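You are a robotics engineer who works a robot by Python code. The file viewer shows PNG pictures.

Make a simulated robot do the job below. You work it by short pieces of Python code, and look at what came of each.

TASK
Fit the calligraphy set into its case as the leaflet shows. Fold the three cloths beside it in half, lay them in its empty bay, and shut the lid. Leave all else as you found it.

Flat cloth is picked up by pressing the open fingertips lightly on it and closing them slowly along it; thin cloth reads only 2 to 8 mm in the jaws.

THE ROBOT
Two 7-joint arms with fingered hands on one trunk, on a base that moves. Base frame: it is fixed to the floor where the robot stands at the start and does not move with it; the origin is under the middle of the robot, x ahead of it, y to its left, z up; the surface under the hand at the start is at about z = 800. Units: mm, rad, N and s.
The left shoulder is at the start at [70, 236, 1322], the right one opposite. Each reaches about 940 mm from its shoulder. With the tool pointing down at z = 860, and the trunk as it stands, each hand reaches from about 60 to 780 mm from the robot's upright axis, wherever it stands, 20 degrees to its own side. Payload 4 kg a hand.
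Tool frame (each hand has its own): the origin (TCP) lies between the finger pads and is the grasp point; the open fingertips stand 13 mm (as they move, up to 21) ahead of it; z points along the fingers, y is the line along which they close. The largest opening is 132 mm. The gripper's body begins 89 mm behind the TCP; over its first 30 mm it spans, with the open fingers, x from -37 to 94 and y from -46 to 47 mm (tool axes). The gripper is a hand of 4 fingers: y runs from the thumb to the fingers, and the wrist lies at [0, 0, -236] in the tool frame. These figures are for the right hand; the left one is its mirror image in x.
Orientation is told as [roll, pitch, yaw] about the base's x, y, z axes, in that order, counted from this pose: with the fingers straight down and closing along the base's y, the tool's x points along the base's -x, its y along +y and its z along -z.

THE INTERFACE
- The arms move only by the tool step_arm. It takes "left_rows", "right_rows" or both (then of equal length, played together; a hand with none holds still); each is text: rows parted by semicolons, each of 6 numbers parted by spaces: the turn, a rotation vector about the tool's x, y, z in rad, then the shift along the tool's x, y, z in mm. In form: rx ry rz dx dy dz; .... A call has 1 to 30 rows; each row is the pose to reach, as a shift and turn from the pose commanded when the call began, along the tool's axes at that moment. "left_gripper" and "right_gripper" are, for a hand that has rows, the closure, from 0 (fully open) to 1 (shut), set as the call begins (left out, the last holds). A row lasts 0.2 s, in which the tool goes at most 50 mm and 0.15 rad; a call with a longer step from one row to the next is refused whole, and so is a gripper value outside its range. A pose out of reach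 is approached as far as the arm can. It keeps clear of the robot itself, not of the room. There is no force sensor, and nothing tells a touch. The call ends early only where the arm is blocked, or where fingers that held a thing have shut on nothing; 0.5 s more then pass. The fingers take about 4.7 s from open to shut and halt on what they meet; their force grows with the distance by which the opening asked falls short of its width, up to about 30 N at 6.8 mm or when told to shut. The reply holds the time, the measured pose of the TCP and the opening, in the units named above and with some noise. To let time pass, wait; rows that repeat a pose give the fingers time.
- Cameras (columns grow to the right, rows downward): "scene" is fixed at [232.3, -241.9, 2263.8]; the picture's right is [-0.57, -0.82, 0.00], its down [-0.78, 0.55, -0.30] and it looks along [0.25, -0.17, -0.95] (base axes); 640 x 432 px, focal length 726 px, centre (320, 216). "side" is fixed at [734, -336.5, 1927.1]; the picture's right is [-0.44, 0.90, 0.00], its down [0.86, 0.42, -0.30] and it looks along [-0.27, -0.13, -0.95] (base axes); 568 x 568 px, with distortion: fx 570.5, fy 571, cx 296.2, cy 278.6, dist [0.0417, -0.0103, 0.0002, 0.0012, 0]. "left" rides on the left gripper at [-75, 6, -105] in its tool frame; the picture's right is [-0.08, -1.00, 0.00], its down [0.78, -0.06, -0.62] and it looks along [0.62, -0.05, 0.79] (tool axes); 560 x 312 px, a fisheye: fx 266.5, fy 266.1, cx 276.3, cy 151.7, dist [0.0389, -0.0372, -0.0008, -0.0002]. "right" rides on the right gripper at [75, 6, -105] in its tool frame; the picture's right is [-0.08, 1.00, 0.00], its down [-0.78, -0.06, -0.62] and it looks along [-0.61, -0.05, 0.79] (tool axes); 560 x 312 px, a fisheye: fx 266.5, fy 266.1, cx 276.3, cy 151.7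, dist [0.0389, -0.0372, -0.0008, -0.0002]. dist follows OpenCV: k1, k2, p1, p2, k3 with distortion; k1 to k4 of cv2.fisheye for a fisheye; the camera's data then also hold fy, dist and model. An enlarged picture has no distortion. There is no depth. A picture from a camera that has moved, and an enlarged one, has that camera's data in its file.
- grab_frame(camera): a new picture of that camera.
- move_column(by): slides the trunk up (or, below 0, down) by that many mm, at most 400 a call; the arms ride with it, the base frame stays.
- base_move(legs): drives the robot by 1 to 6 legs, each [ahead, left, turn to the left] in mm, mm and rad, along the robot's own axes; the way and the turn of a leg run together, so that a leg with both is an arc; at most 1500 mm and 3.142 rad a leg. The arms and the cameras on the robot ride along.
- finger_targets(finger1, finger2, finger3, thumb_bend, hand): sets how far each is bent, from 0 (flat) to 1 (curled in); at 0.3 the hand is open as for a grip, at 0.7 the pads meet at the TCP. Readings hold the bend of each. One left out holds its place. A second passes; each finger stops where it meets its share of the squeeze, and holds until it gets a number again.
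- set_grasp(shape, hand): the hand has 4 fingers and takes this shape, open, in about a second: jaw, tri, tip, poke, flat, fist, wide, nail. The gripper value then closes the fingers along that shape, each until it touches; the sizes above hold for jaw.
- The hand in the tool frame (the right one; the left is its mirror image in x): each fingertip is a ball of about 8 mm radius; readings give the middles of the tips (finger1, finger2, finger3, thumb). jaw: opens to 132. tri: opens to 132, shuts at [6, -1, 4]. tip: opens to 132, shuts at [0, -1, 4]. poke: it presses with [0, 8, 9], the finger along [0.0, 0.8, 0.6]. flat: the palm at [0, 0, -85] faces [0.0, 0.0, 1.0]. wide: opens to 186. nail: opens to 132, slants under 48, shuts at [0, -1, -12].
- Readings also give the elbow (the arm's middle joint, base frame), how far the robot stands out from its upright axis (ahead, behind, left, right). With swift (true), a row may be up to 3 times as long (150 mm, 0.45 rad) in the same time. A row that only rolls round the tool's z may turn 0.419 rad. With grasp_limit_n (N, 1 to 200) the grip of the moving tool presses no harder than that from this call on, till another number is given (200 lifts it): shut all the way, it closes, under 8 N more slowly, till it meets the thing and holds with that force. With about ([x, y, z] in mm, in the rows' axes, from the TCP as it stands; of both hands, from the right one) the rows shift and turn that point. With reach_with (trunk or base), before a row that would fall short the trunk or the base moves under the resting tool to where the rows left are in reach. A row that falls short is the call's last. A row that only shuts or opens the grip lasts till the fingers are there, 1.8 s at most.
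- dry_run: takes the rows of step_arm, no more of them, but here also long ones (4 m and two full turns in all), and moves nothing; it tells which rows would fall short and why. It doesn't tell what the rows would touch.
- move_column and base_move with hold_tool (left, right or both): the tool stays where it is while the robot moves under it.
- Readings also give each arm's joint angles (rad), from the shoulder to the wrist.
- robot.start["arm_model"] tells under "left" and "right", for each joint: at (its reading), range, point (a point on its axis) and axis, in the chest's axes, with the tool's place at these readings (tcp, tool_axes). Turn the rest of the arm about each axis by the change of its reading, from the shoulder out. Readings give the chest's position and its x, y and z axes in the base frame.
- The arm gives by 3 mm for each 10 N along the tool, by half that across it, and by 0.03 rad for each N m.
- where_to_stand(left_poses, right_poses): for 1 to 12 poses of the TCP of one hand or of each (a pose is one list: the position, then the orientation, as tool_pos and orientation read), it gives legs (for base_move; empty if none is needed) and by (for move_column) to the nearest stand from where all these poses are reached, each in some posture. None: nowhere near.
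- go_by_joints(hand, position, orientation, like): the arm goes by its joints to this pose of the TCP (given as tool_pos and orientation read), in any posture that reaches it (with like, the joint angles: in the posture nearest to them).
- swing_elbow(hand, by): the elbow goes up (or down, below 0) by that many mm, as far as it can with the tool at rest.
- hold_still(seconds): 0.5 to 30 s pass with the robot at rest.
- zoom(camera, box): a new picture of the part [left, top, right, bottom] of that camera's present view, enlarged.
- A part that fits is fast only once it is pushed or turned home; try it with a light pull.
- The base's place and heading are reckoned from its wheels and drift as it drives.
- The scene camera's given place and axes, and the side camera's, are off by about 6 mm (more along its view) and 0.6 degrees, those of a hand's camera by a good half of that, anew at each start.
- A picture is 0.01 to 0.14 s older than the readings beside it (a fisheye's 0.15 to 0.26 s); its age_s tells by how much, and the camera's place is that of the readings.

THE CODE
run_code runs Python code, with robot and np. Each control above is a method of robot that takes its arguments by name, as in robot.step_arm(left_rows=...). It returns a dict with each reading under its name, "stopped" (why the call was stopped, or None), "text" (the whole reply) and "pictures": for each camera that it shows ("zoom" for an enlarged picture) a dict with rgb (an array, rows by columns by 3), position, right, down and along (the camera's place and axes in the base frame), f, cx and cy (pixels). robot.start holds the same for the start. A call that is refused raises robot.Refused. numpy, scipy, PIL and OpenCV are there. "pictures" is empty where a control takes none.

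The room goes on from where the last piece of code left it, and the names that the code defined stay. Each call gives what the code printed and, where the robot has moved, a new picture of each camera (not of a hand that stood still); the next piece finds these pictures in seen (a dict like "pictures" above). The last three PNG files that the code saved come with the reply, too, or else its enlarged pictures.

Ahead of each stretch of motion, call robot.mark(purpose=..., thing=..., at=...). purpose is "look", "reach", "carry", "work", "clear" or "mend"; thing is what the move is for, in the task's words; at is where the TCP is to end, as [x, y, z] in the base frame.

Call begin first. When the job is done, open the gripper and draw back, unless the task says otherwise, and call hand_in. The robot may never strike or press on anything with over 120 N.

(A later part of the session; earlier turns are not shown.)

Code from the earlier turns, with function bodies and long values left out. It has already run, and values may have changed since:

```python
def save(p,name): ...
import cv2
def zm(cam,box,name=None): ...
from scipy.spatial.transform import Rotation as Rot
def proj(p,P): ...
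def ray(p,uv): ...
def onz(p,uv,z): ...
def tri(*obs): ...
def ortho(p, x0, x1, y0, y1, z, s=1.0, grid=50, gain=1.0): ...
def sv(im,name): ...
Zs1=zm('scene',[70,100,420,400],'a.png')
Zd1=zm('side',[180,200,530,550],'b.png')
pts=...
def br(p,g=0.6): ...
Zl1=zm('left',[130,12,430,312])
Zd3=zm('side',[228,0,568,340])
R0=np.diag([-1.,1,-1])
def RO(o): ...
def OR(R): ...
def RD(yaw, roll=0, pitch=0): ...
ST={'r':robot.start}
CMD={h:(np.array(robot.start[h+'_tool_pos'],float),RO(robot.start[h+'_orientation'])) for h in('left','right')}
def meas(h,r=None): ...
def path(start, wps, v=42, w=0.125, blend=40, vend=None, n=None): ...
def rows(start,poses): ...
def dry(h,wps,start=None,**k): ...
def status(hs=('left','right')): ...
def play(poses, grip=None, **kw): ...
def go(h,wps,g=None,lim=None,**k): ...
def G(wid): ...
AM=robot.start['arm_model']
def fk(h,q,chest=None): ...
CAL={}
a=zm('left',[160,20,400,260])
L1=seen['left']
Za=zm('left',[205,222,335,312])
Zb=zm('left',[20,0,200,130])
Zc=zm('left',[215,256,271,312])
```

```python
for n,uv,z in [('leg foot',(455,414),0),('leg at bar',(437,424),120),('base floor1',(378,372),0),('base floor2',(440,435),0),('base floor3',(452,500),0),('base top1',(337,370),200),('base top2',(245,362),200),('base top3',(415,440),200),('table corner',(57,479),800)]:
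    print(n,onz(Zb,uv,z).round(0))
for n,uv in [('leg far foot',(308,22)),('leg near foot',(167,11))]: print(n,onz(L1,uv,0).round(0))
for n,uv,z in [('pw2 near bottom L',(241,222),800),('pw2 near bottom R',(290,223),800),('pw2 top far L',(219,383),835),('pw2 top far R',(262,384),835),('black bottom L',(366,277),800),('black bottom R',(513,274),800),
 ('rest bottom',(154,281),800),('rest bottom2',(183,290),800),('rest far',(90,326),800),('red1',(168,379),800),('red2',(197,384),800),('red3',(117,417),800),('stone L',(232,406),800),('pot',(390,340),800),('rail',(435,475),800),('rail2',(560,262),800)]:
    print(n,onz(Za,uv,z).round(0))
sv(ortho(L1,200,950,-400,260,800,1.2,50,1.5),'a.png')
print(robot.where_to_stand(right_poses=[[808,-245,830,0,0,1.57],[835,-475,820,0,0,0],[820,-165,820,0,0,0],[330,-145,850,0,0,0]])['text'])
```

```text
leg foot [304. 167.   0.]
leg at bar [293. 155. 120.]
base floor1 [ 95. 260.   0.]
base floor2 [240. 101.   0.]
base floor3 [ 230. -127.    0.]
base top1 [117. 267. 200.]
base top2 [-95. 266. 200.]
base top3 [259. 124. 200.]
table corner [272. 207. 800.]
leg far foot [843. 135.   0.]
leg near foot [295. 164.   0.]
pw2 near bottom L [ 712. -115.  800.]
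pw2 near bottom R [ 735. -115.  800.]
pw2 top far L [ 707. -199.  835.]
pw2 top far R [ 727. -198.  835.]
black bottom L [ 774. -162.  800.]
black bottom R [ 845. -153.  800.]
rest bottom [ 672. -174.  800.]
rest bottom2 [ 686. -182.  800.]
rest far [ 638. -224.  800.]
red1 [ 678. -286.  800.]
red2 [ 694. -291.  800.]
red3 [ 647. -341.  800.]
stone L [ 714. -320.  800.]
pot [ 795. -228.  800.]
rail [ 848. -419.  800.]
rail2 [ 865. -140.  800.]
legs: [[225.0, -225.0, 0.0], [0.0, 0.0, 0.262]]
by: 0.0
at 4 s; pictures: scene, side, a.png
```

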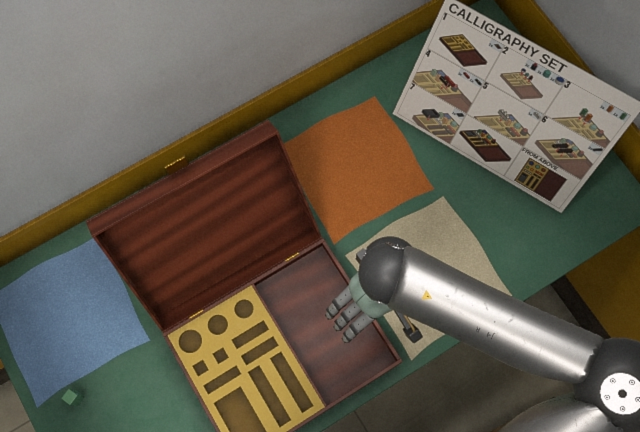

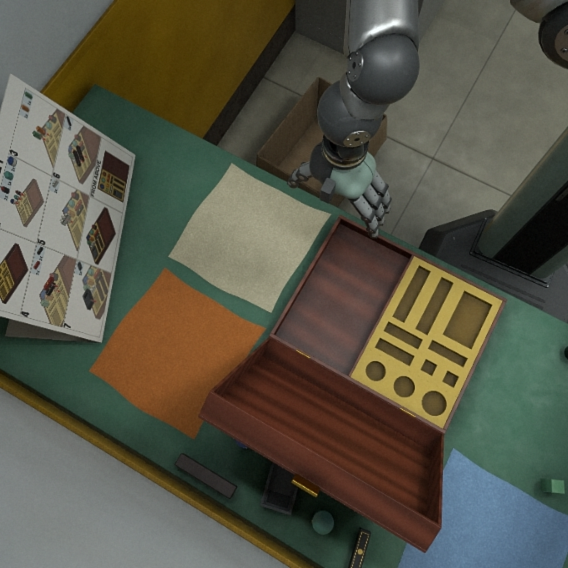

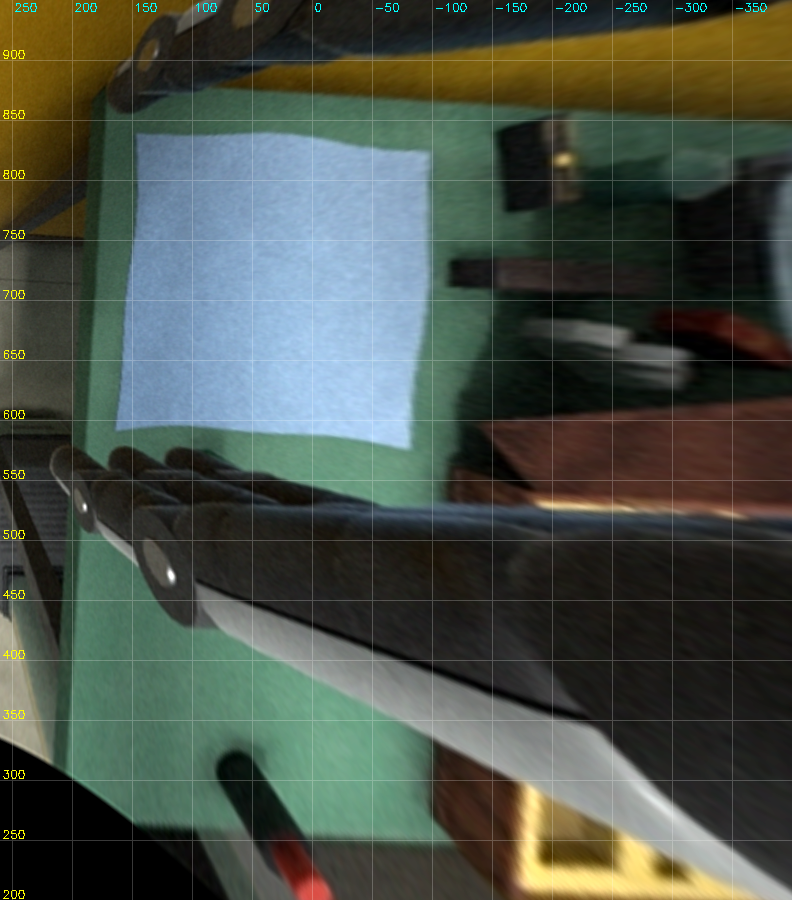

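```python
sv(ortho(CAL['side0'],260,600,-330,-80,830,2.5,20),'a.png')
sv(ortho(CAL['L0'],260,600,-330,-80,830,2.5,20),'b.png')
sv(ortho(CAL['R0'],260,600,-330,-80,830,2.5,20),'c.png')
```

```text
at 4 s; pictures: a.png, b.png, c.png
```

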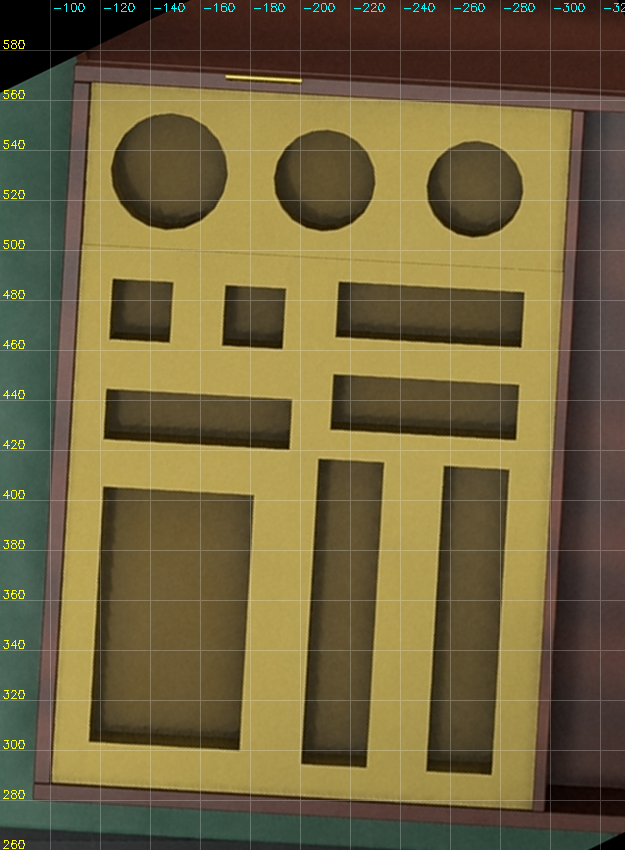

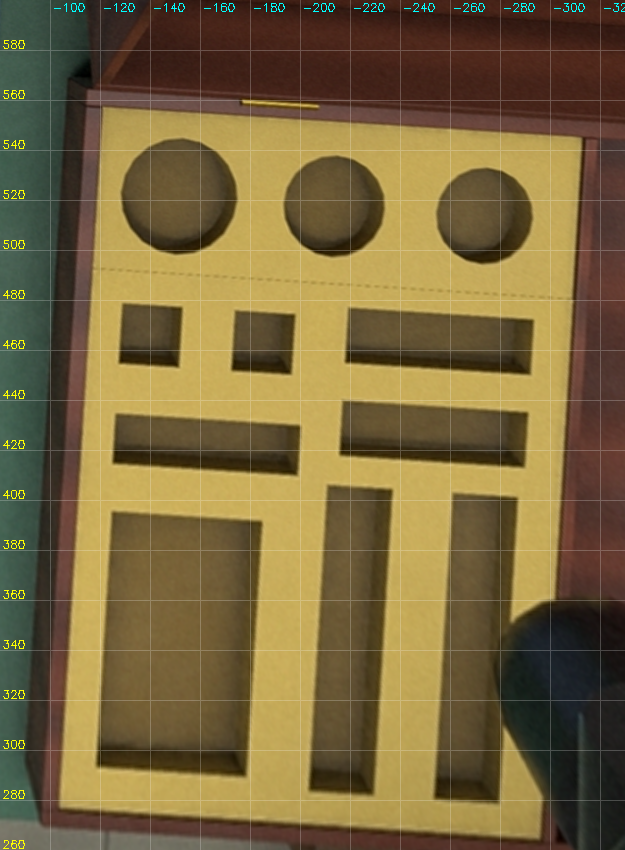

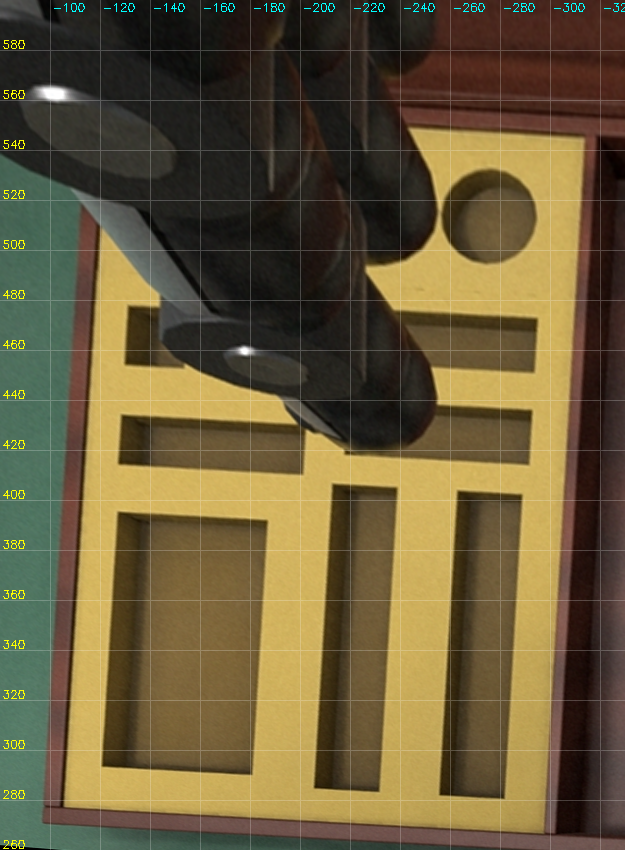

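```python
from scipy.optimize import least_squares
from scipy.ndimage import map_coordinates, gaussian_filter
def Rz2(a): c,s=np.cos(a),np.sin(a); return np.array([[c,-s,0],[s,c,0],[0,0,1]])
def o2b(px,py): return np.array([600-py/2.5,-80-px/2.5])
yaw0=np.radians(-2.7); C0=np.array([421.,-205.])
def tocase(px,py): return Rz2(-yaw0)[:2,:2]@(o2b(px,py)-C0)
PK={ # u,v, size along u, size along v (0 for round)
'blue':[*tocase(169.5,171.5),46,0],'green':[*tocase(324.5,180.5),40,0],'bottle':[*tocase(475,189),38,0],
'gseal':[*tocase(141.5,311),24,24],'oseal':[*tocase(254.5,317.5),24,24],'red':[*tocase(430,315),22,74],'black':[*tocase(425,407),22,74],
'rest':[*tocase(198,419),20,74],'stone':[*tocase(171.5,618.5),102,60],'pwL':[*tocase(343,613),122,26],'pwR':[*tocase(468,620),122,26]}
def outline(g,step=3.):
    u,v,a,b=g
    if b==0:
        t=np.linspace(0,2*np.pi,40,endpoint=False); n=np.stack([np.cos(t),np.sin(t),0*t],1)
        return np.array([u,v,0])+n*a/2,n
    P=[];N=[]
    for ax,sg in((0,1),(0,-1),(1,1),(1,-1)):
        L=(b if ax==0 else a); k=int(round(L/step/2))*2+1 if False else (7 if L<40 else 15)
        for s in np.linspace(-0.38,0.38,k):
            P.append([u+sg*a/2,v+s*b,0] if ax==0 else [u+s*a,v+sg*b/2,0]); N.append([sg,0,0] if ax==0 else [0,sg,0])
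    return np.array(P),np.array(N,float)
def adj(p,d):
    q=dict(p); R=Rot.from_rotvec(d[3:6]).as_matrix(); q['position']=np.array(p['position'])+d[:3]
    for k in('right','down','along'): q[k]=R@np.array(p[k])
    return q
def yel(p):
    a=p['rgb'].astype(float); return gaussian_filter((a[...,0]+a[...,1])/2-0.3*a[...,2],0.7)
def find_edges(p,P,N,rng,img=None,thr=30):
    # edges from dark (inside) to the bright insert (outside)
    I=yel(p) if img is None else img
    uv=proj(p,P); T=np.cross(N,[0,0,1.]); t=proj(p,P+T*0.5)-uv; t/=np.linalg.norm(t,axis=1)[:,None]
    n=np.stack([-t[:,1],t[:,0]],1); dn=proj(p,P+N)-uv; sc=(n*dn).sum(1); n*=np.sign(sc)[:,None]; sc=np.abs(sc)
    out=np.zeros_like(uv); ok=np.zeros(len(P),bool); H,W=I.shape
    rgb=p['rgb'].astype(float); ref=np.percentile(I,97)
    for i in range(len(P)):
        r=rng*sc[i]+3; s=np.arange(-r,r+.01,0.25); q=uv[i]+s[:,None]*n[i]
        if q.min()<1 or q[:,0].max()>W-2 or q[:,1].max()>H-2: continue
        v=map_coordinates(I,[q[:,1],q[:,0]],order=1); g=np.convolve(v,np.r_[np.ones(6),0,-np.ones(6)]/6,'same'); g[:8]=0; g[-8:]=0
        j=int(np.argmax(g))
        if g[j]<thr*0.5 or j<9 or j>len(s)-10: continue
        lo=v[max(j-9,0)]; hi=v[min(j+9,len(v)-1)]
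        c=rgb[int(round(q[min(j+9,len(v)-1),1])),int(round(q[min(j+9,len(v)-1),0]))]
        if not(c[0]>c[2]*1.35 and c[1]>c[2]*1.25 and c[1]>0.7*c[0] and hi>0.5*ref): continue
        w=np.clip(g[j-4:j+5]-0.6*g[j],0,None); out[i]=uv[i]+(s[j-4:j+5]*w).sum()/w.sum()*n[i]; ok[i]=True
    return out,n,ok
def casepts(pose,pk,names=None):
    P=[];N=[]
    for k in (names or pk):
        a,b=outline(pk[k]); P.append(a); N.append(b)
    R=Rz2(pose[3]); return np.vstack(P)@R.T+pose[:3],np.vstack(N)@R.T
views=['side0','scene0','L0','R0']; sig={'side0':(6,.0105),'scene0':(6,.0105),'L0':(3.5,.007),'R0':(3.5,.007)}
names=list(PK)
def unpack(x):
    pk={k:[x[4+4*i],x[5+4*i],x[6+4*i],x[7+4*i] if PK[k][3] else 0] for i,k in enumerate(names)}
    return x[:4],pk,x[48:].reshape(4,6)
x=np.r_[411,-210,830,yaw0,np.array([PK[k] for k in names]).ravel(),np.zeros(24)]; x00=x.copy()
x[48:51]=[-10,-5,0]; x[54:57]=[-12,-4,0]
for it,rng in enumerate([8,5,2.5,1.5]):
    pose,pk,D=unpack(x); P,N=casepts(pose,pk); E=[find_edges(adj(CAL[v],D[i]),P,N,rng) for i,v in enumerate(views)]
    def f(x,show=False):
        pose,pk,D=unpack(x); P,N=casepts(pose,pk); r=[]
        for i,v in enumerate(views):
            e,n,ok=E[i]; rr=((proj(adj(CAL[v],D[i]),P)-e)*n).sum(1)[ok]; r.append(np.tanh(rr/1.5)*1.5 if it>0 else rr*0.5)
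            if show: print(v,ok.sum(),np.median(np.abs(rr)).round(2))
            r.append(D[i,:3]/sig[v][0]*2); r.append(D[i,3:]/sig[v][1]*2)
        d=(x[4:48]-x00[4:48]); r.append(d*0.2); dd=d.reshape(11,4); r.append(dd[:,:2].mean(0)*20)
        return np.concatenate(r)
    x=least_squares(f,x,x_scale=np.r_[1,1,1,.003,np.ones(44),np.tile([1,1,1,.002,.002,.002],4)]).x
f(x,True); pose,pk,D=unpack(x)
print(pose.round(3),np.degrees(pose[3])); print(D.round(4))
for k in pk: print(k,np.round(pk[k],1),(Rz2(pose[3])@[pk[k][0],pk[k][1],0]+pose[:3]).round(1))
```

```text
side0 456 0.07
scene0 435 0.06
L0 450 0.07
R0 309 0.05
[ 4.14996e+02 -2.08797e+02  8.30837e+02 -5.70000e-02] -3.2914760663812226
[[-3.4144e+00 -7.8530e-01 -4.8141e+00 -2.6000e-03  3.7000e-03  2.0000e-04]
 [-2.9504e+00 -1.4819e+00  5.4342e+00 -4.0000e-03  7.5000e-03 -3.4000e-03]
 [ 1.0163e+00 -1.1613e+00 -3.9800e-02  1.3000e-03 -3.0000e-03  5.3000e-03]
 [ 1.1496e+00  1.9326e+00 -1.7110e-01 -9.0000e-04 -7.0000e-03 -1.3000e-03]]
blue [106.6  62.9  46.    0. ] [ 525.1 -152.2  830.8]
green [106.6   0.9  40.    0. ] [ 521.5 -214.   830.8]
bottle [106.6 -59.   38.    0. ] [ 518.  -273.8  830.8]
gseal [50.7 70.8 24.  24. ] [ 469.7 -141.   830.8]
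oseal [50.7 25.9 24.  24. ] [ 467.1 -185.9  830.8]
red [ 55.7 -44.   22.   73.9] [ 468.1 -256.   830.8]
black [ 18.8 -44.   22.   73.9] [ 431.2 -253.8  830.8]
rest [ 8.8 45.9 20.  73.9] [ 426.4 -163.5  830.8]
stone [-71.2  51.9 102.   60. ] [ 346.9 -152.9  830.8]
pwL [-65.1 -16.1 121.9  26. ] [ 349.  -221.1  830.8]
pwR [-65.1 -66.  121.9  26. ] [ 346.2 -271.   830.8]
at 4 s; pictures: none, as the robot has not moved
```

```python
PK={k:[round(v[0],1),round(v[1],1),round(v[2]),round(v[3])] for k,v in pk.items()}; CASE=pose.copy()
DS={'side':D[0].copy(),'scene':D[1].copy()}
def cz(cam,box):
    return adj(zm(cam,box),DS[cam])
def incase(X): return Rz2(-CASE[3])@(np.array(X)-CASE[:3])
def cpt(u,v,w=0): return Rz2(CASE[3])@np.array([u,v,w],float)+CASE[:3]
A1=adj(Zs1,DS['scene']); A2=adj(Zd1,DS['side'])
for k,(a,b) in pts.items():
    X,e=tri((A1,a),(A2,b)); print(k,X.round(0),incase(X).round(0),e)
a=cz('scene',[70,205,160,265]); b=cz('side',[395,490,460,555]); c=cz('scene',[235,110,325,170]); d=cz('side',[185,370,250,435])
sv(np.hstack([br(a),br(c)]),'a.png'); sv(np.hstack([br(b),br(d)]),'b.png'); LID=(a,b,c,d)
e=zm('left',[5,150,50,200]); sv(np.hstack([br(e),br(Zl1)]),'c.png'); BOT=e
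```

```text
lid outer L [ 756. -130. 1064.] [335.  99. 233.] [2.0, 2.0]
lid outer R [ 736. -497. 1051.] [ 337. -269.  220.] [2.0, 2.0]
lid rim L [ 718. -127. 1083.] [297.  99. 252.] [0.2, 0.2]
lid rim R [ 698. -492. 1074.] [ 299. -267.  243.] [0.2, 0.2]
hinge L [ 565. -116.  841.] [144. 101.  11.] [0.4, 0.4]
hinge R [ 541. -487.  823.] [ 142. -270.   -7.] [0.5, 0.5]
front R [ 254. -469.  826.] [-145. -269.   -5.] [0.3, 0.3]
beige far L [ 496. -509.  802.] [  98. -295.  -29.] [0.5, 0.5]
beige near L [ 247. -493.  801.] [-152. -293.  -30.] [1.5, 1.5]
orange near L [ 532. -505.  810.] [ 134. -289.  -21.] [1.4, 1.4]
blue near R [580. -83. 793.] [157. 135. -38.] [0.5, 0.5]
pocket big [ 526. -152.  832.] [107.  63.   1.] [0.6, 0.6]
pocket mid [ 522. -214.  834.] [107.   1.   3.] [0.2, 0.2]
pocket small [ 518. -273.  831.] [106. -58.  -0.] [0.0, 0.0]
handle [ 759. -313. 1067.] [349. -84. 237.] [0.5, 0.5]
at 4 s; pictures: a.png, b.png, c.png
```

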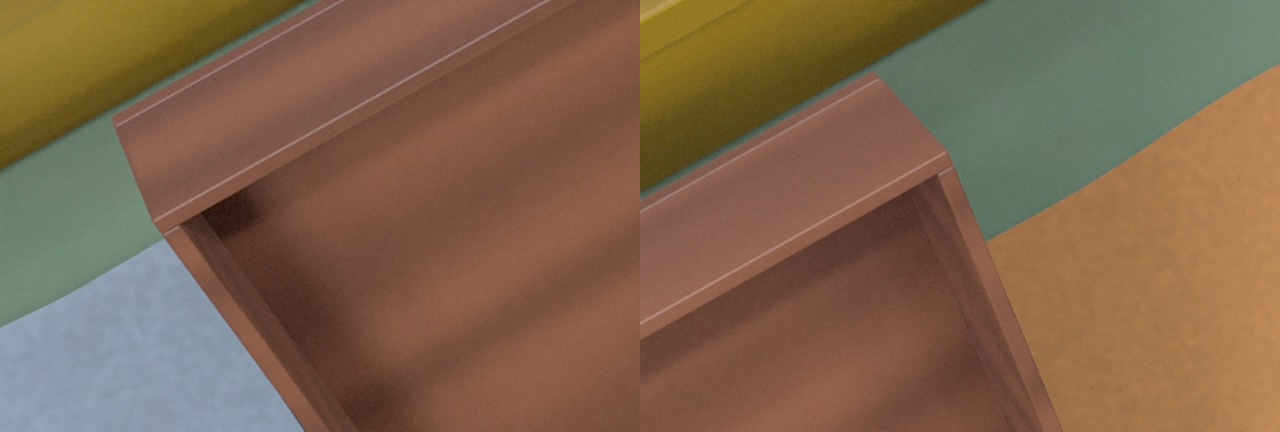

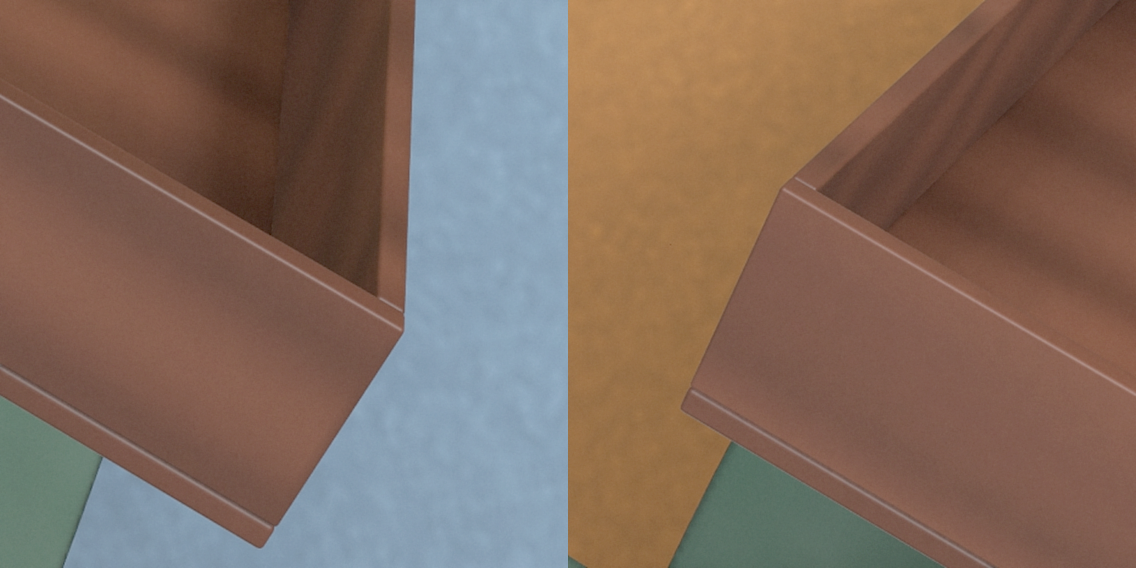

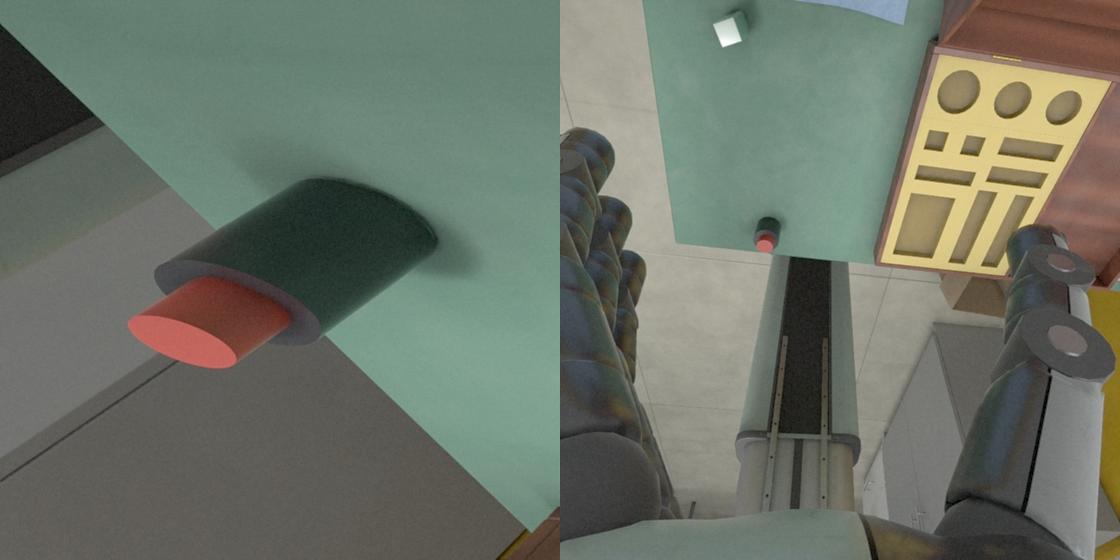

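```python
a,b,c,d=LID
for n,o in {'outer L':((a,(113,121)),(b,(262,548))),'rim L':((a,(154,220)),(b,(404,331))),'outer R':((c,(236,73)),(d,(113,408))),'rim R':((c,(307,152)),(d,(214,189)))}.items():
    X,e=tri(*o); print(n,X.round(1),incase(X).round(1),e)
print('cap',tri((BOT,(183,342)),(adj(Zl1,D[2]),(206,244))))
print('base',onz(BOT,(372,214),800),'shoulder',[onz(BOT,(238,302),z).round(1) for z in(835,840,845)],'cap',[onz(BOT,(183,342),z).round(1) for z in(850,855,860)])
def cylw(c,r,z0,z1):
    t=np.linspace(0,2*np.pi,49); return [np.stack([c[0]+r*np.cos(t),c[1]+r*np.sin(t),0*t+z],1) for z in(z0,z1)]
def boxw(c,R,s):
    # c: middle of the bottom face, s: sizes
    V=np.array([[a*s[0]/2,b*s[1]/2,z*s[2]] for z in(0,1) for a,b in((-1,-1),(1,-1),(1,1),(-1,1))])@R.T+c
    return [np.linspace(V[i],V[j],8) for i,j in[(0,1),(1,2),(2,3),(3,0),(4,5),(5,6),(6,7),(7,4),(0,4),(1,5),(2,6),(3,7)]]
def draw(p,curves,g=0.6,col=(0,255,255),im=None):
    im=br(p,g).copy() if im is None else im
    for c in curves:
        uv=proj(p,c)
        if np.abs(uv).max()<2e4: cv2.polylines(im,[np.round(uv*16).astype(np.int32)],False,col,1,cv2.LINE_AA,4)
    return im
c=onz(BOT,(372,214),800)
sv(draw(BOT,cylw(c,17,800,840)+cylw(c,10,840,856)),'a.png')
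# table height from cloth corners, seen by the left hand and the scene camera
s=cz('scene',[0,230,160,420]); sv(br(s),'b.png'); SB=s
l=zm('left',[150,60,390,300]); sv(br(l),'c.png'); LB=l
```

```text
outer L [ 759.8 -127.3 1053.1] [339.6 101.2 222.3] [0.3, 0.3]
rim L [ 720.9 -125.6 1080.1] [300.6 100.6 249.3] [0.3, 0.3]
outer R [ 738.7 -496.3 1053.6] [ 339.7 -268.4  222.8] [0.3, 0.3]
rim R [ 700.  -493.7 1079. ] [ 300.8 -268.   248.2] [0.1, 0.1]
cap (array([310.59201049,  61.31454811, 847.04724625]), [3.0, 3.0])
base [312.57508717  66.00129977 800.        ] shoulder [array([309.2,  64.1, 835. ]), array([319.3,  70.4, 840. ]), array([329.3,  76.6, 845. ])] cap [array([311.5,  64.8, 850. ]), array([322.3,  71.5, 855. ]), array([333.2,  78.3, 860. ])]
at 4 s; pictures: a.png, b.png, c.png
```

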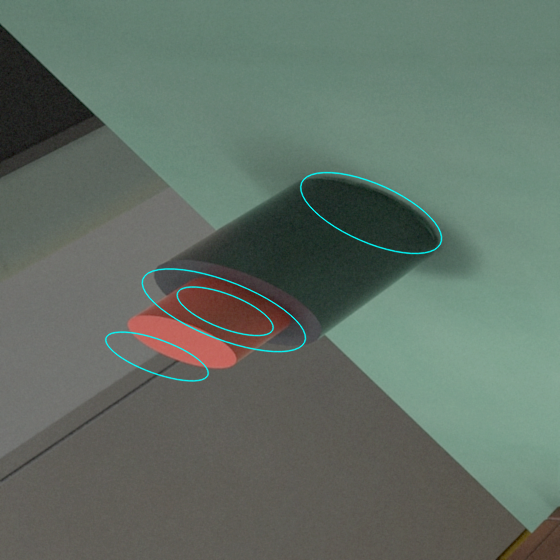

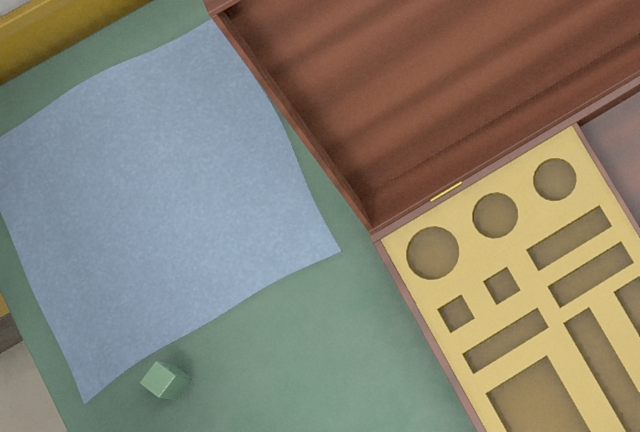

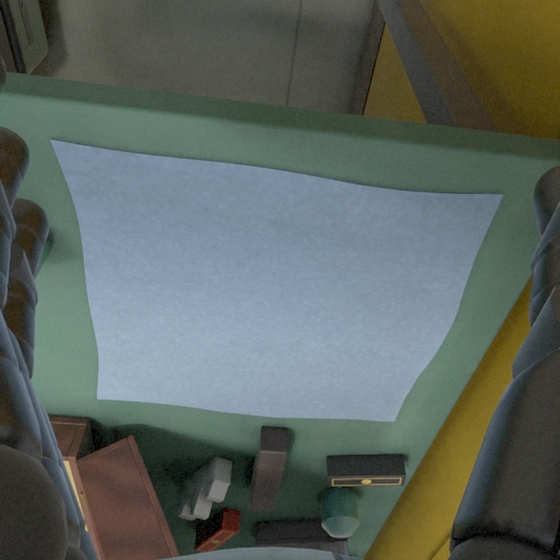

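```python
robot.mark(purpose='reach',thing='ink bottle',at=[312,64,833])
go('left',[((312,64,890),RD(87))],g=G(62)); status(['left']); print(ST['r']['left_fingertips'])
p=zm('left',[176,50,376,250]); B1=p
sv(draw(p,cylw((312,64),17,800,836)+cylw((312,64),10,836,850)),'a.png')
```

```text
left [311.1  65.4 890.5] [ 0.   0.2 87.3] w 61.4 err [-0.9  1.4  0.5] [-0.2  0.   0.3] elbow [409.1, 313.0, 1302.2] q [1.546, 0.305, -2.005, 2.241, -1.227, -0.291, 0.272]
t 7.3 chest [3.4, -1.9, 1323.0] base [0.7, -0.1, -0.002] stopped None
[[-22.4, 39.4, 4.7], [0.3, 39.2, 5.4], [22.7, 39.4, 5.4], [0.0, -39.2, 2.4]]
at 7 s; pictures: scene, left, side, a.png
```

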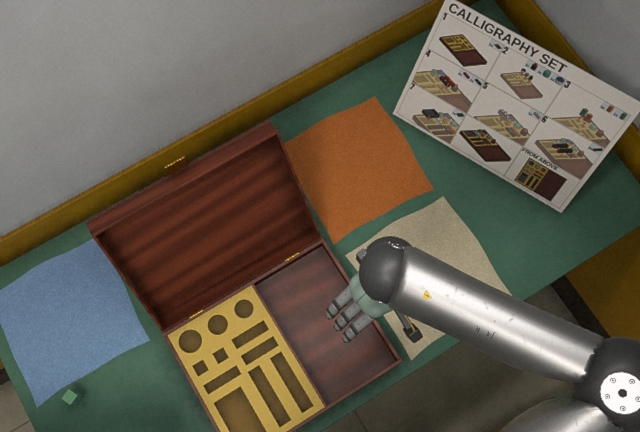

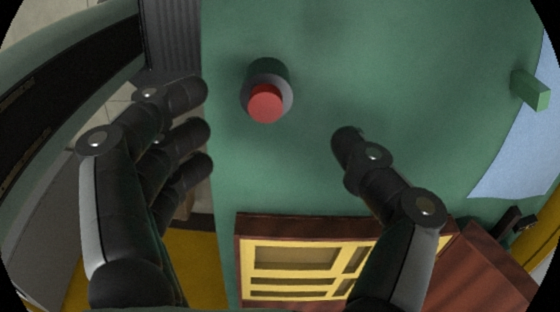

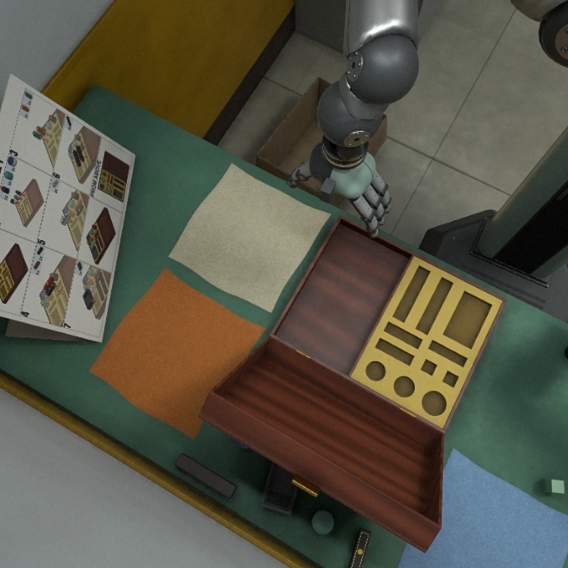

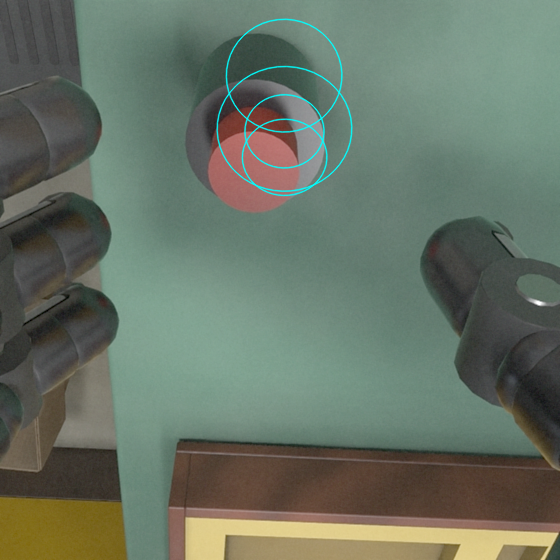

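```python
def tips(h,r=None):
    r=r or ST['r']; p,R=meas(h,r); return np.array(r[h+'_fingertips'])@R.T+p
def ballw(p,c,r=8):
    d=c-np.array(p['position']); L=np.linalg.norm(d); d/=L; a=np.cross(d,[0.3,0.5,0.8]); a/=np.linalg.norm(a); b=np.cross(d,a)
    t=np.linspace(0,2*np.pi,49); return c-d*r*r/L+r*np.sqrt(1-r*r/L/L)*(np.outer(np.cos(t),a)+np.outer(np.sin(t),b))
def grad_edges(p,uv,n,r,sm=1.0):
    A=gaussian_filter(255*(p['rgb']/255.)**0.6,(sm,sm,0)); H,W=A.shape[:2]
    out=uv.copy(); w=np.zeros(len(uv)); s=np.arange(-r-2,r+2.01,0.5)
    for i in range(len(uv)):
        q=uv[i]+s[:,None]*n[i]; t=np.array([-n[i][1],n[i][0]])
        if q.min()<3 or q[:,0].max()>W-4 or q[:,1].max()>H-4: continue
        v=np.mean([np.stack([map_coordinates(A[...,c],[q[:,1]+k*t[1],q[:,0]+k*t[0]],order=1) for c in range(3)],1) for k in(-2,0,2)],0)
        g=np.r_[0,0,np.linalg.norm(v[4:]-v[:-4],axis=1),0,0]
        j=int(np.argmax(g*np.exp(-0.5*(s/r)**2)))
        if j<3 or j>len(s)-4: continue
        ww=np.clip(g[j-2:j+3]-0.7*g[j],0,None); out[i]=uv[i]+(s[j-2:j+3]*ww).sum()/ww.sum()*n[i]; w[i]=np.clip((g[j]-3)/10,0,1)
    return out,w
def curvepts(p,cs):
    U=[];N=[]
    for c in cs:
        uv=proj(p,c); t=np.gradient(uv,axis=0); t/=np.linalg.norm(t,axis=1)[:,None]+1e-9
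        U.append(uv); N.append(np.stack([-t[:,1],t[:,0]],1))
    return np.vstack(U),np.vstack(N)
def fit(pics,model,x0,sg,rngs=(14,8,4,3),quiet=False):
    # model(x,p) gives the 3D curves seen in picture p
    x0=np.array(x0,float); sg=np.array(sg,float); x=x0.copy()
    for r in rngs:
        E=[]
        for p in pics:
            uv,n=curvepts(p,model(x,p)); e,w=grad_edges(p,uv,n,r); E.append((e,n,w))
        def f(x):
            o=[(x-x0)/sg]
            for p,(e,n,w) in zip(pics,E):
                rr=((proj(p,np.vstack(model(x,p)))-e)*n).sum(1); k=max(r/4,1)
                o.append(w*np.sign(rr)*np.sqrt(np.log1p((rr/k)**2)))
            return np.concatenate(o)
        x=least_squares(f,x,x_scale=sg).x
    if not quiet:
        for p,(e,n,w) in zip(pics,E):
            rr=((proj(p,np.vstack(model(x,p)))-e)*n).sum(1); print('  edges',int((w>0.3).sum()),'of',len(w),'median px',np.median(np.abs(rr[w>0.3])).round(2))
    return x
def arc(p,c,r,z,a0,a1,k=24,R=np.eye(3)):
    d=R.T@(np.array(p['position'])-c); a=np.arctan2(d[1],d[0])+np.radians(np.linspace(a0,a1,k))
    return np.stack([r*np.cos(a),r*np.sin(a),0*a+z],1)@R.T+c
def sides(p,c,r,z0,z1,R=np.eye(3),k=8):
    d=R.T@(np.array(p['position'])-c); a=np.arctan2(d[1],d[0]); b=np.arccos(min(r/np.hypot(d[0],d[1]),1))
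    return [np.array([[r*np.cos(a+s*b),r*np.sin(a+s*b),z] for z in np.linspace(z0,z1,k)])@R.T+c for s in(1,-1)]
def m_bottle(x,p):
    c=x[:3]; return [arc(p,c,x[3],0,-70,70),arc(p,c,x[3],x[4],-130,130,36),arc(p,c,x[5],x[6],-175,175,36)]
xb=fit([B1],m_bottle,[304,60,800,17,36,10,50],[10,10,5,.05,2,1,2]); print(xb.round(2))
xb2=fit([BOT],m_bottle,[312,64,800,17,36,10,50],[10,10,5,.05,2,1,2]); print(xb2.round(2))
T=tips('left')
sv(draw(B1,m_bottle(xb,B1)+[ballw(B1,t) for t in T]),'a.png')
```

```text
edges 95 of 96 median px 0.22
[304.81  63.29 810.49  17.02  32.48  10.47  45.79]
  edges 96 of 96 median px 0.26
[325.13  73.38 809.01  17.03  34.    10.54  47.39]
at 7 s; pictures: a.png
```

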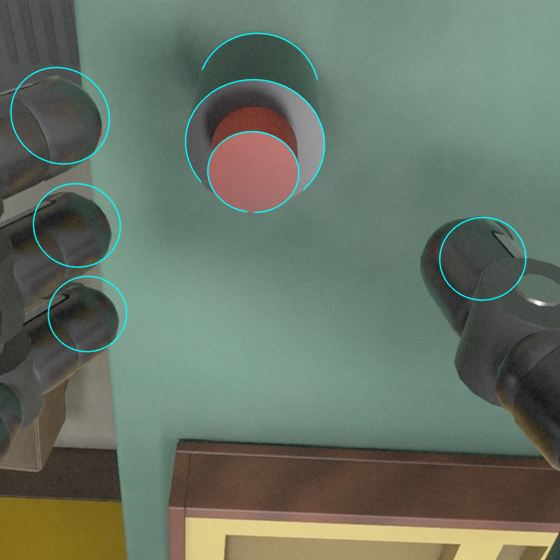

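```python
def tiparc(p,c,r,a0,a1,k=16):
    # arc of the ball's outline, angles in the picture (0 = right, 90 = up)
    d=c-np.array(p['position']); L=np.linalg.norm(d); d/=L
    a=np.array(p['right'])-d*(d@p['right']); a/=np.linalg.norm(a); b=np.cross(a,d); b*=-np.sign(b@p['down'])
    t=np.radians(np.linspace(a0,a1,k)); return c-d*r*r/L+r*np.sqrt(1-r*r/L/L)*(np.outer(np.cos(t),a)+np.outer(np.sin(t),b))
pp,Rr=meas('left'); FT=np.array(ST['r']['left_fingertips'])
res=[]
for i,(a0,a1) in enumerate([(-55,90),(-55,85),(-55,85),(85,200)]):
    m=lambda x,p:[tiparc(p,T[i]+x[0]*p['right']+x[1]*p['down'],x[2],a0,a1)]
    x=fit([B1],m,[-2,1,8],[3,3,2],rngs=(8,4,3)); print(i,x.round(2)); res+=m(x,B1)
sv(draw(B1,res),'a.png')
B2=zm('left',[226,200,386,312])
def pnp_case(p,names=None,x0=None,rngs=(8,4,2,1.2),show=True,free=True):
    # the case's pose in this camera's told frame: x,y,z,yaw and two small tilts
    x=np.r_[CASE,0,0] if x0 is None else np.array(x0,float); xi=x.copy()
    P0,N0=casepts(np.zeros(4),PK,names)
    def PN(x):
        R=Rot.from_rotvec([x[4],x[5],0]).as_matrix()@Rz2(x[3]); return P0@R.T+x[:3],N0@R.T
    I=yel(p)
    for r in rngs:
        e,n,ok=find_edges(p,*PN(x),r,I)
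        def f(x):
            rr=((proj(p,PN(x)[0])-e)*n).sum(1)[ok]; k=max(r/1.5,0.6)
            return np.r_[np.sign(rr)*np.sqrt(np.log1p((rr/k)**2)),(x[:4]-xi[:4])/[15,15,8,.05],x[4:]/(.01 if free else 1e-5)]
        x=least_squares(f,x,x_scale=[1,1,1,.005,.005,.005]).x
    rr=((proj(p,PN(x)[0])-e)*n).sum(1)[ok]
    if show: print('  case edges',ok.sum(),'median px',np.median(np.abs(rr)).round(2),'pose',x[:3].round(1),np.degrees(x[3:]).round(2))
    return x
def caseR(x): return Rot.from_rotvec([x[4],x[5],0]).as_matrix()@Rz2(x[3])
def pocketw(x,names=None):
    o=[]
    for k in names or PK:
        u,v,a,b=PK[k]
        c=cylw((u,v),a/2,0,0)[0] if b==0 else np.vstack(boxw(np.array([u,v,0]),np.eye(3),(a,b,0))[:4])
        o.append(c@caseR(x).T+x[:3])
    return o
xc=pnp_case(B2); sv(draw(B2,pocketw(xc)),'b.png')
for v in('L0','R0'): pnp_case(CAL[v])
```

```text
edges 16 of 16 median px 0.19
0 [-0.67  1.4   7.35]
  edges 16 of 16 median px 0.21
1 [-1.61  1.62  7.73]
  edges 16 of 16 median px 0.19
2 [-1.42  1.85  7.64]
  edges 16 of 16 median px 0.24
3 [-2.64  1.17  9.07]
  case edges 235 median px 0.06 pose [ 410.2 -211.5  832.7] [-3.35 -0.21  0.61]
  case edges 450 median px 0.07 pose [ 411.6 -207.1  831.7] [-3.61 -0.14  0.2 ]
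  case edges 309 median px 0.06 pose [ 410.9 -210.2  830.2] [-3.19  0.1   0.47]
at 7 s; pictures: a.png, b.png
```

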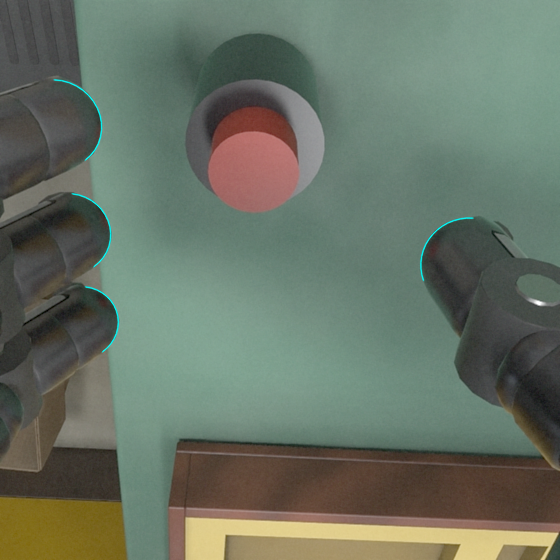

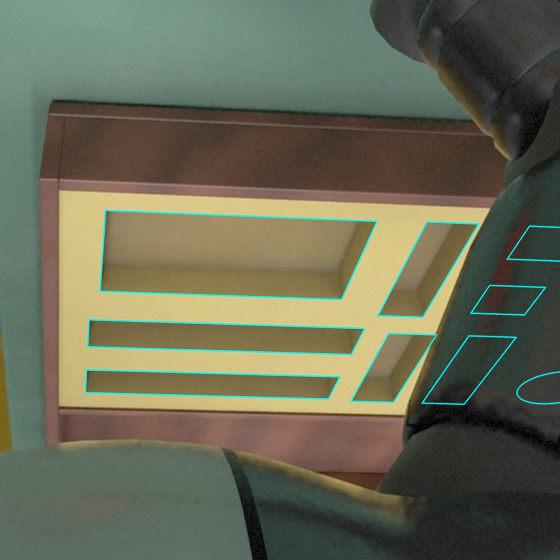

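```python
MOUNT={'left':(1.7,-1.05,0,np.radians(0.2)),'right':(0,0,0,0)}
def hc(h,p):
    m=MOUNT[h]; return adj(p,np.r_[m[0]*p['right']+m[1]*p['down']+m[2]*p['along'],m[3]*p['right']])
def hz(h,box): return hc(h,zm(h,box))
B2c=hc('left',B2); xc=pnp_case(B2c); Rc=caseR(xc)
def cl(a,b,k=20): return np.linspace(a,b,k)@Rc.T+xc[:3]
m=lambda x,p:[cl((-140,101,x[0]),(20,101,x[0])),cl((-140,101,x[1]),(20,101,x[1])),cl((-115,21.9,x[2]),(-28,21.9,x[2])),cl((-135,95,x[3]),(20,95,x[3]))]
x=fit([B2c],m,[-30,0,-10,0],[5,3,4,3],rngs=(6,4,3)); print(x); sv(draw(B2c,m(x,B2c)),'a.png')
B1c=hc('left',B1)
for r in(17.5,17.75,18):
    xb=fit([B1c],m_bottle,[306,62,803,r,34,10.8,48],[10,10,50,.001,2,1,2]); print(xb.round(2))
```

```text
case edges 235 median px 0.06 pose [ 411.8 -210.1  830.8] [-3.35 -0.01  0.62]
  edges 80 of 80 median px 0.09
[-28.15038288   0.35205866 -12.14640256   1.02347571]
  edges 95 of 96 median px 0.2
[306.35  62.64 804.51  17.5   33.48  10.74  47.18]
  edges 95 of 96 median px 0.2
[306.29  61.54 801.87  17.75  33.91  10.89  47.81]
  edges 95 of 96 median px 0.19
[306.23  60.44 799.24  18.    34.35  11.04  48.43]
at 7 s; pictures: a.png
```

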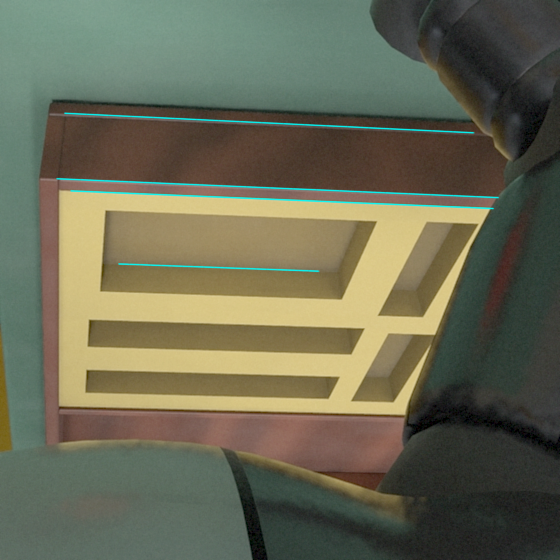

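```python
for q in(B1,B2,seen['left']): print(q['position'],q['along'])
p,R=meas('left'); print('cam in tool',R.T@(B1['position']-p),R.T@B1['right'],R.T@B1['down'],R.T@B1['along'])
CASE=np.array([412,-209.5,831,np.radians(-3.35)])
robot.mark(purpose='reach',thing='ink bottle',at=[306,60,831])
go('left',[((306.3,60.2,865),None),((306.3,60.2,830.5),None)],g=G(50),v=25,blend=10); status(['left'])
def grip(h,wid,lim=None,n=1):
    kw={'grasp_limit_n':lim} if lim else {}
    r=play({h:[CMD[h]]*n},{h:G(wid)},**kw); print(h,'width',r[h+'_gripper_width'],'tips',r[h+'_fingertips'],'t',r['t']); return r
grip('left',0,12)
status(['left'])
B3=hz('left',[176,50,376,250]); sv(draw(B3,m_bottle(xb,B3)),'a.png')
```

```text
[309.1 140.  995. ] [ 0.0176 -0.6186 -0.7855]
[309.1 140.  995. ] [ 0.0176 -0.6186 -0.7855]
[309.1 140.  995. ] [ 0.0176 -0.6186 -0.7855]
cam in tool [ -74.11093884    5.48754247 -104.72280374] [-7.62259211e-02 -9.97025811e-01  6.71325601e-04] [ 0.78498034 -0.06050033 -0.61654784] [ 0.6147402  -0.04651838  0.78734776]
left [305.9  61.7 831. ] [ 0.1  0.  86.8] w 49.4 err [-0.4  1.5  0.5] [ 0.   0.1 -0.2] elbow [404.9, 302.8, 1256.1] q [1.417, 0.274, -2.082, 2.115, -1.157, -0.407, 0.168]
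t 8.7 chest [3.5, -1.9, 1323.0] base [0.7, -0.1, -0.002] stopped None
left width 22.4 tips [[-23.4, 5.2, 3.9], [-0.3, 24.2, 5.3], [23.4, 7.7, 5.3], [-0.3, -25.2, 2.8]] t 11.4
left [305.7  61.7 831. ] [ 0.1  0.1 86.8] w 22.4 err [-0.6  1.5  0.5] [-0.1  0.1 -0.2] elbow [405.0, 304.1, 1256.0] q [1.417, 0.276, -2.082, 2.115, -1.155, -0.408, 0.168]
t 11.4 chest [3.4, -1.9, 1323.0] base [0.7, -0.1, -0.002] stopped None
at 11 s; pictures: scene, left, side, a.png
```

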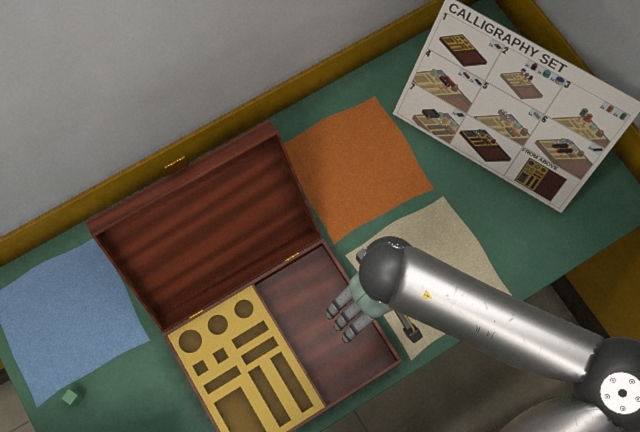

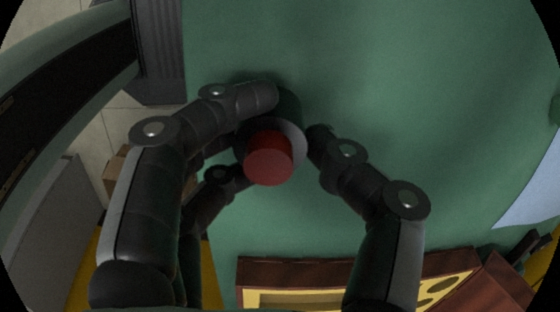

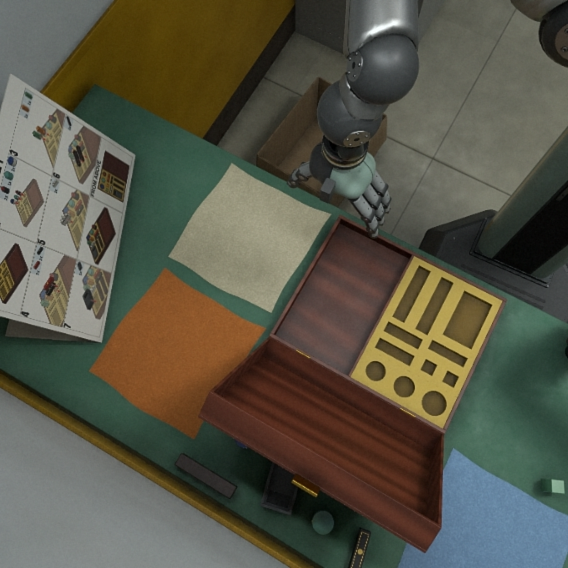

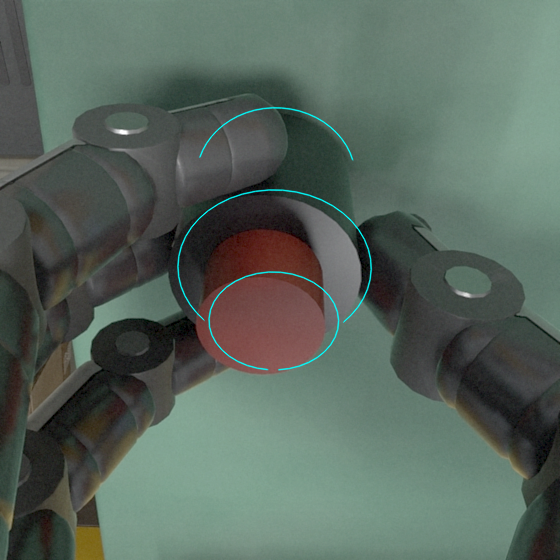

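```python
def sync(h):
    CMD[h]=(meas(h)[0],CMD[h][1])
def base(legs,**k):
    b0=np.array(ST['r']['robot x, y, heading']); r=robot.base_move(legs=legs,**k); ST['r']=r; b1=np.array(r['robot x, y, heading'])
    for h in CMD: CMD[h]=(meas(h)[0],CMD[h][1] if k.get('hold_tool') in(h,'both') else Rz2(b1[2]-b0[2])@CMD[h][1])
    print(r['stopped'],b1); return r
sync('left')
robot.mark(purpose='carry',thing='ink bottle',at=[518,-274,851])
go('left',[((305,40,905),None)],v=30)
base([[210,-290,0]]); status()
B4=hz('left',[120,0,432,312]); xc=pnp_case(B4,rngs=(14,8,4,2,1.2)); sv(draw(B4,pocketw(xc)),'a.png')
```

```text
None [ 2.142e+02 -2.962e+02 -7.000e-03]
left [ 517.6 -256.7  905.3] [ 0.1  0.  86.5] w 21.6 err [0. 0. 0.] [ 0.   0.1 -0.3] elbow [629.8, -19.0, 1324.0] q [1.614, 0.202, -2.004, 2.241, -1.203, -0.225, 0.36]
right [ 564.5 -748.9 1104.6] [ 0.2  0.6 -0.3] w 131.8 err [0. 0. 0.] [ 0.1  0.1 -0. ] elbow [298.0, -841.1, 1481.0] q [0.091, 2.047, -0.096, 2.222, -1.279, 0.382, 0.661]
t 15.8 chest [216.5, -297.9, 1321.9] base [214.2, -296.2, -0.007] stopped None
  case edges 133 median px 0.12 pose [ 416.2 -216.3  832.8] [-3.6 -0.   0.6]
at 16 s; pictures: scene, right, left, side, a.png
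```

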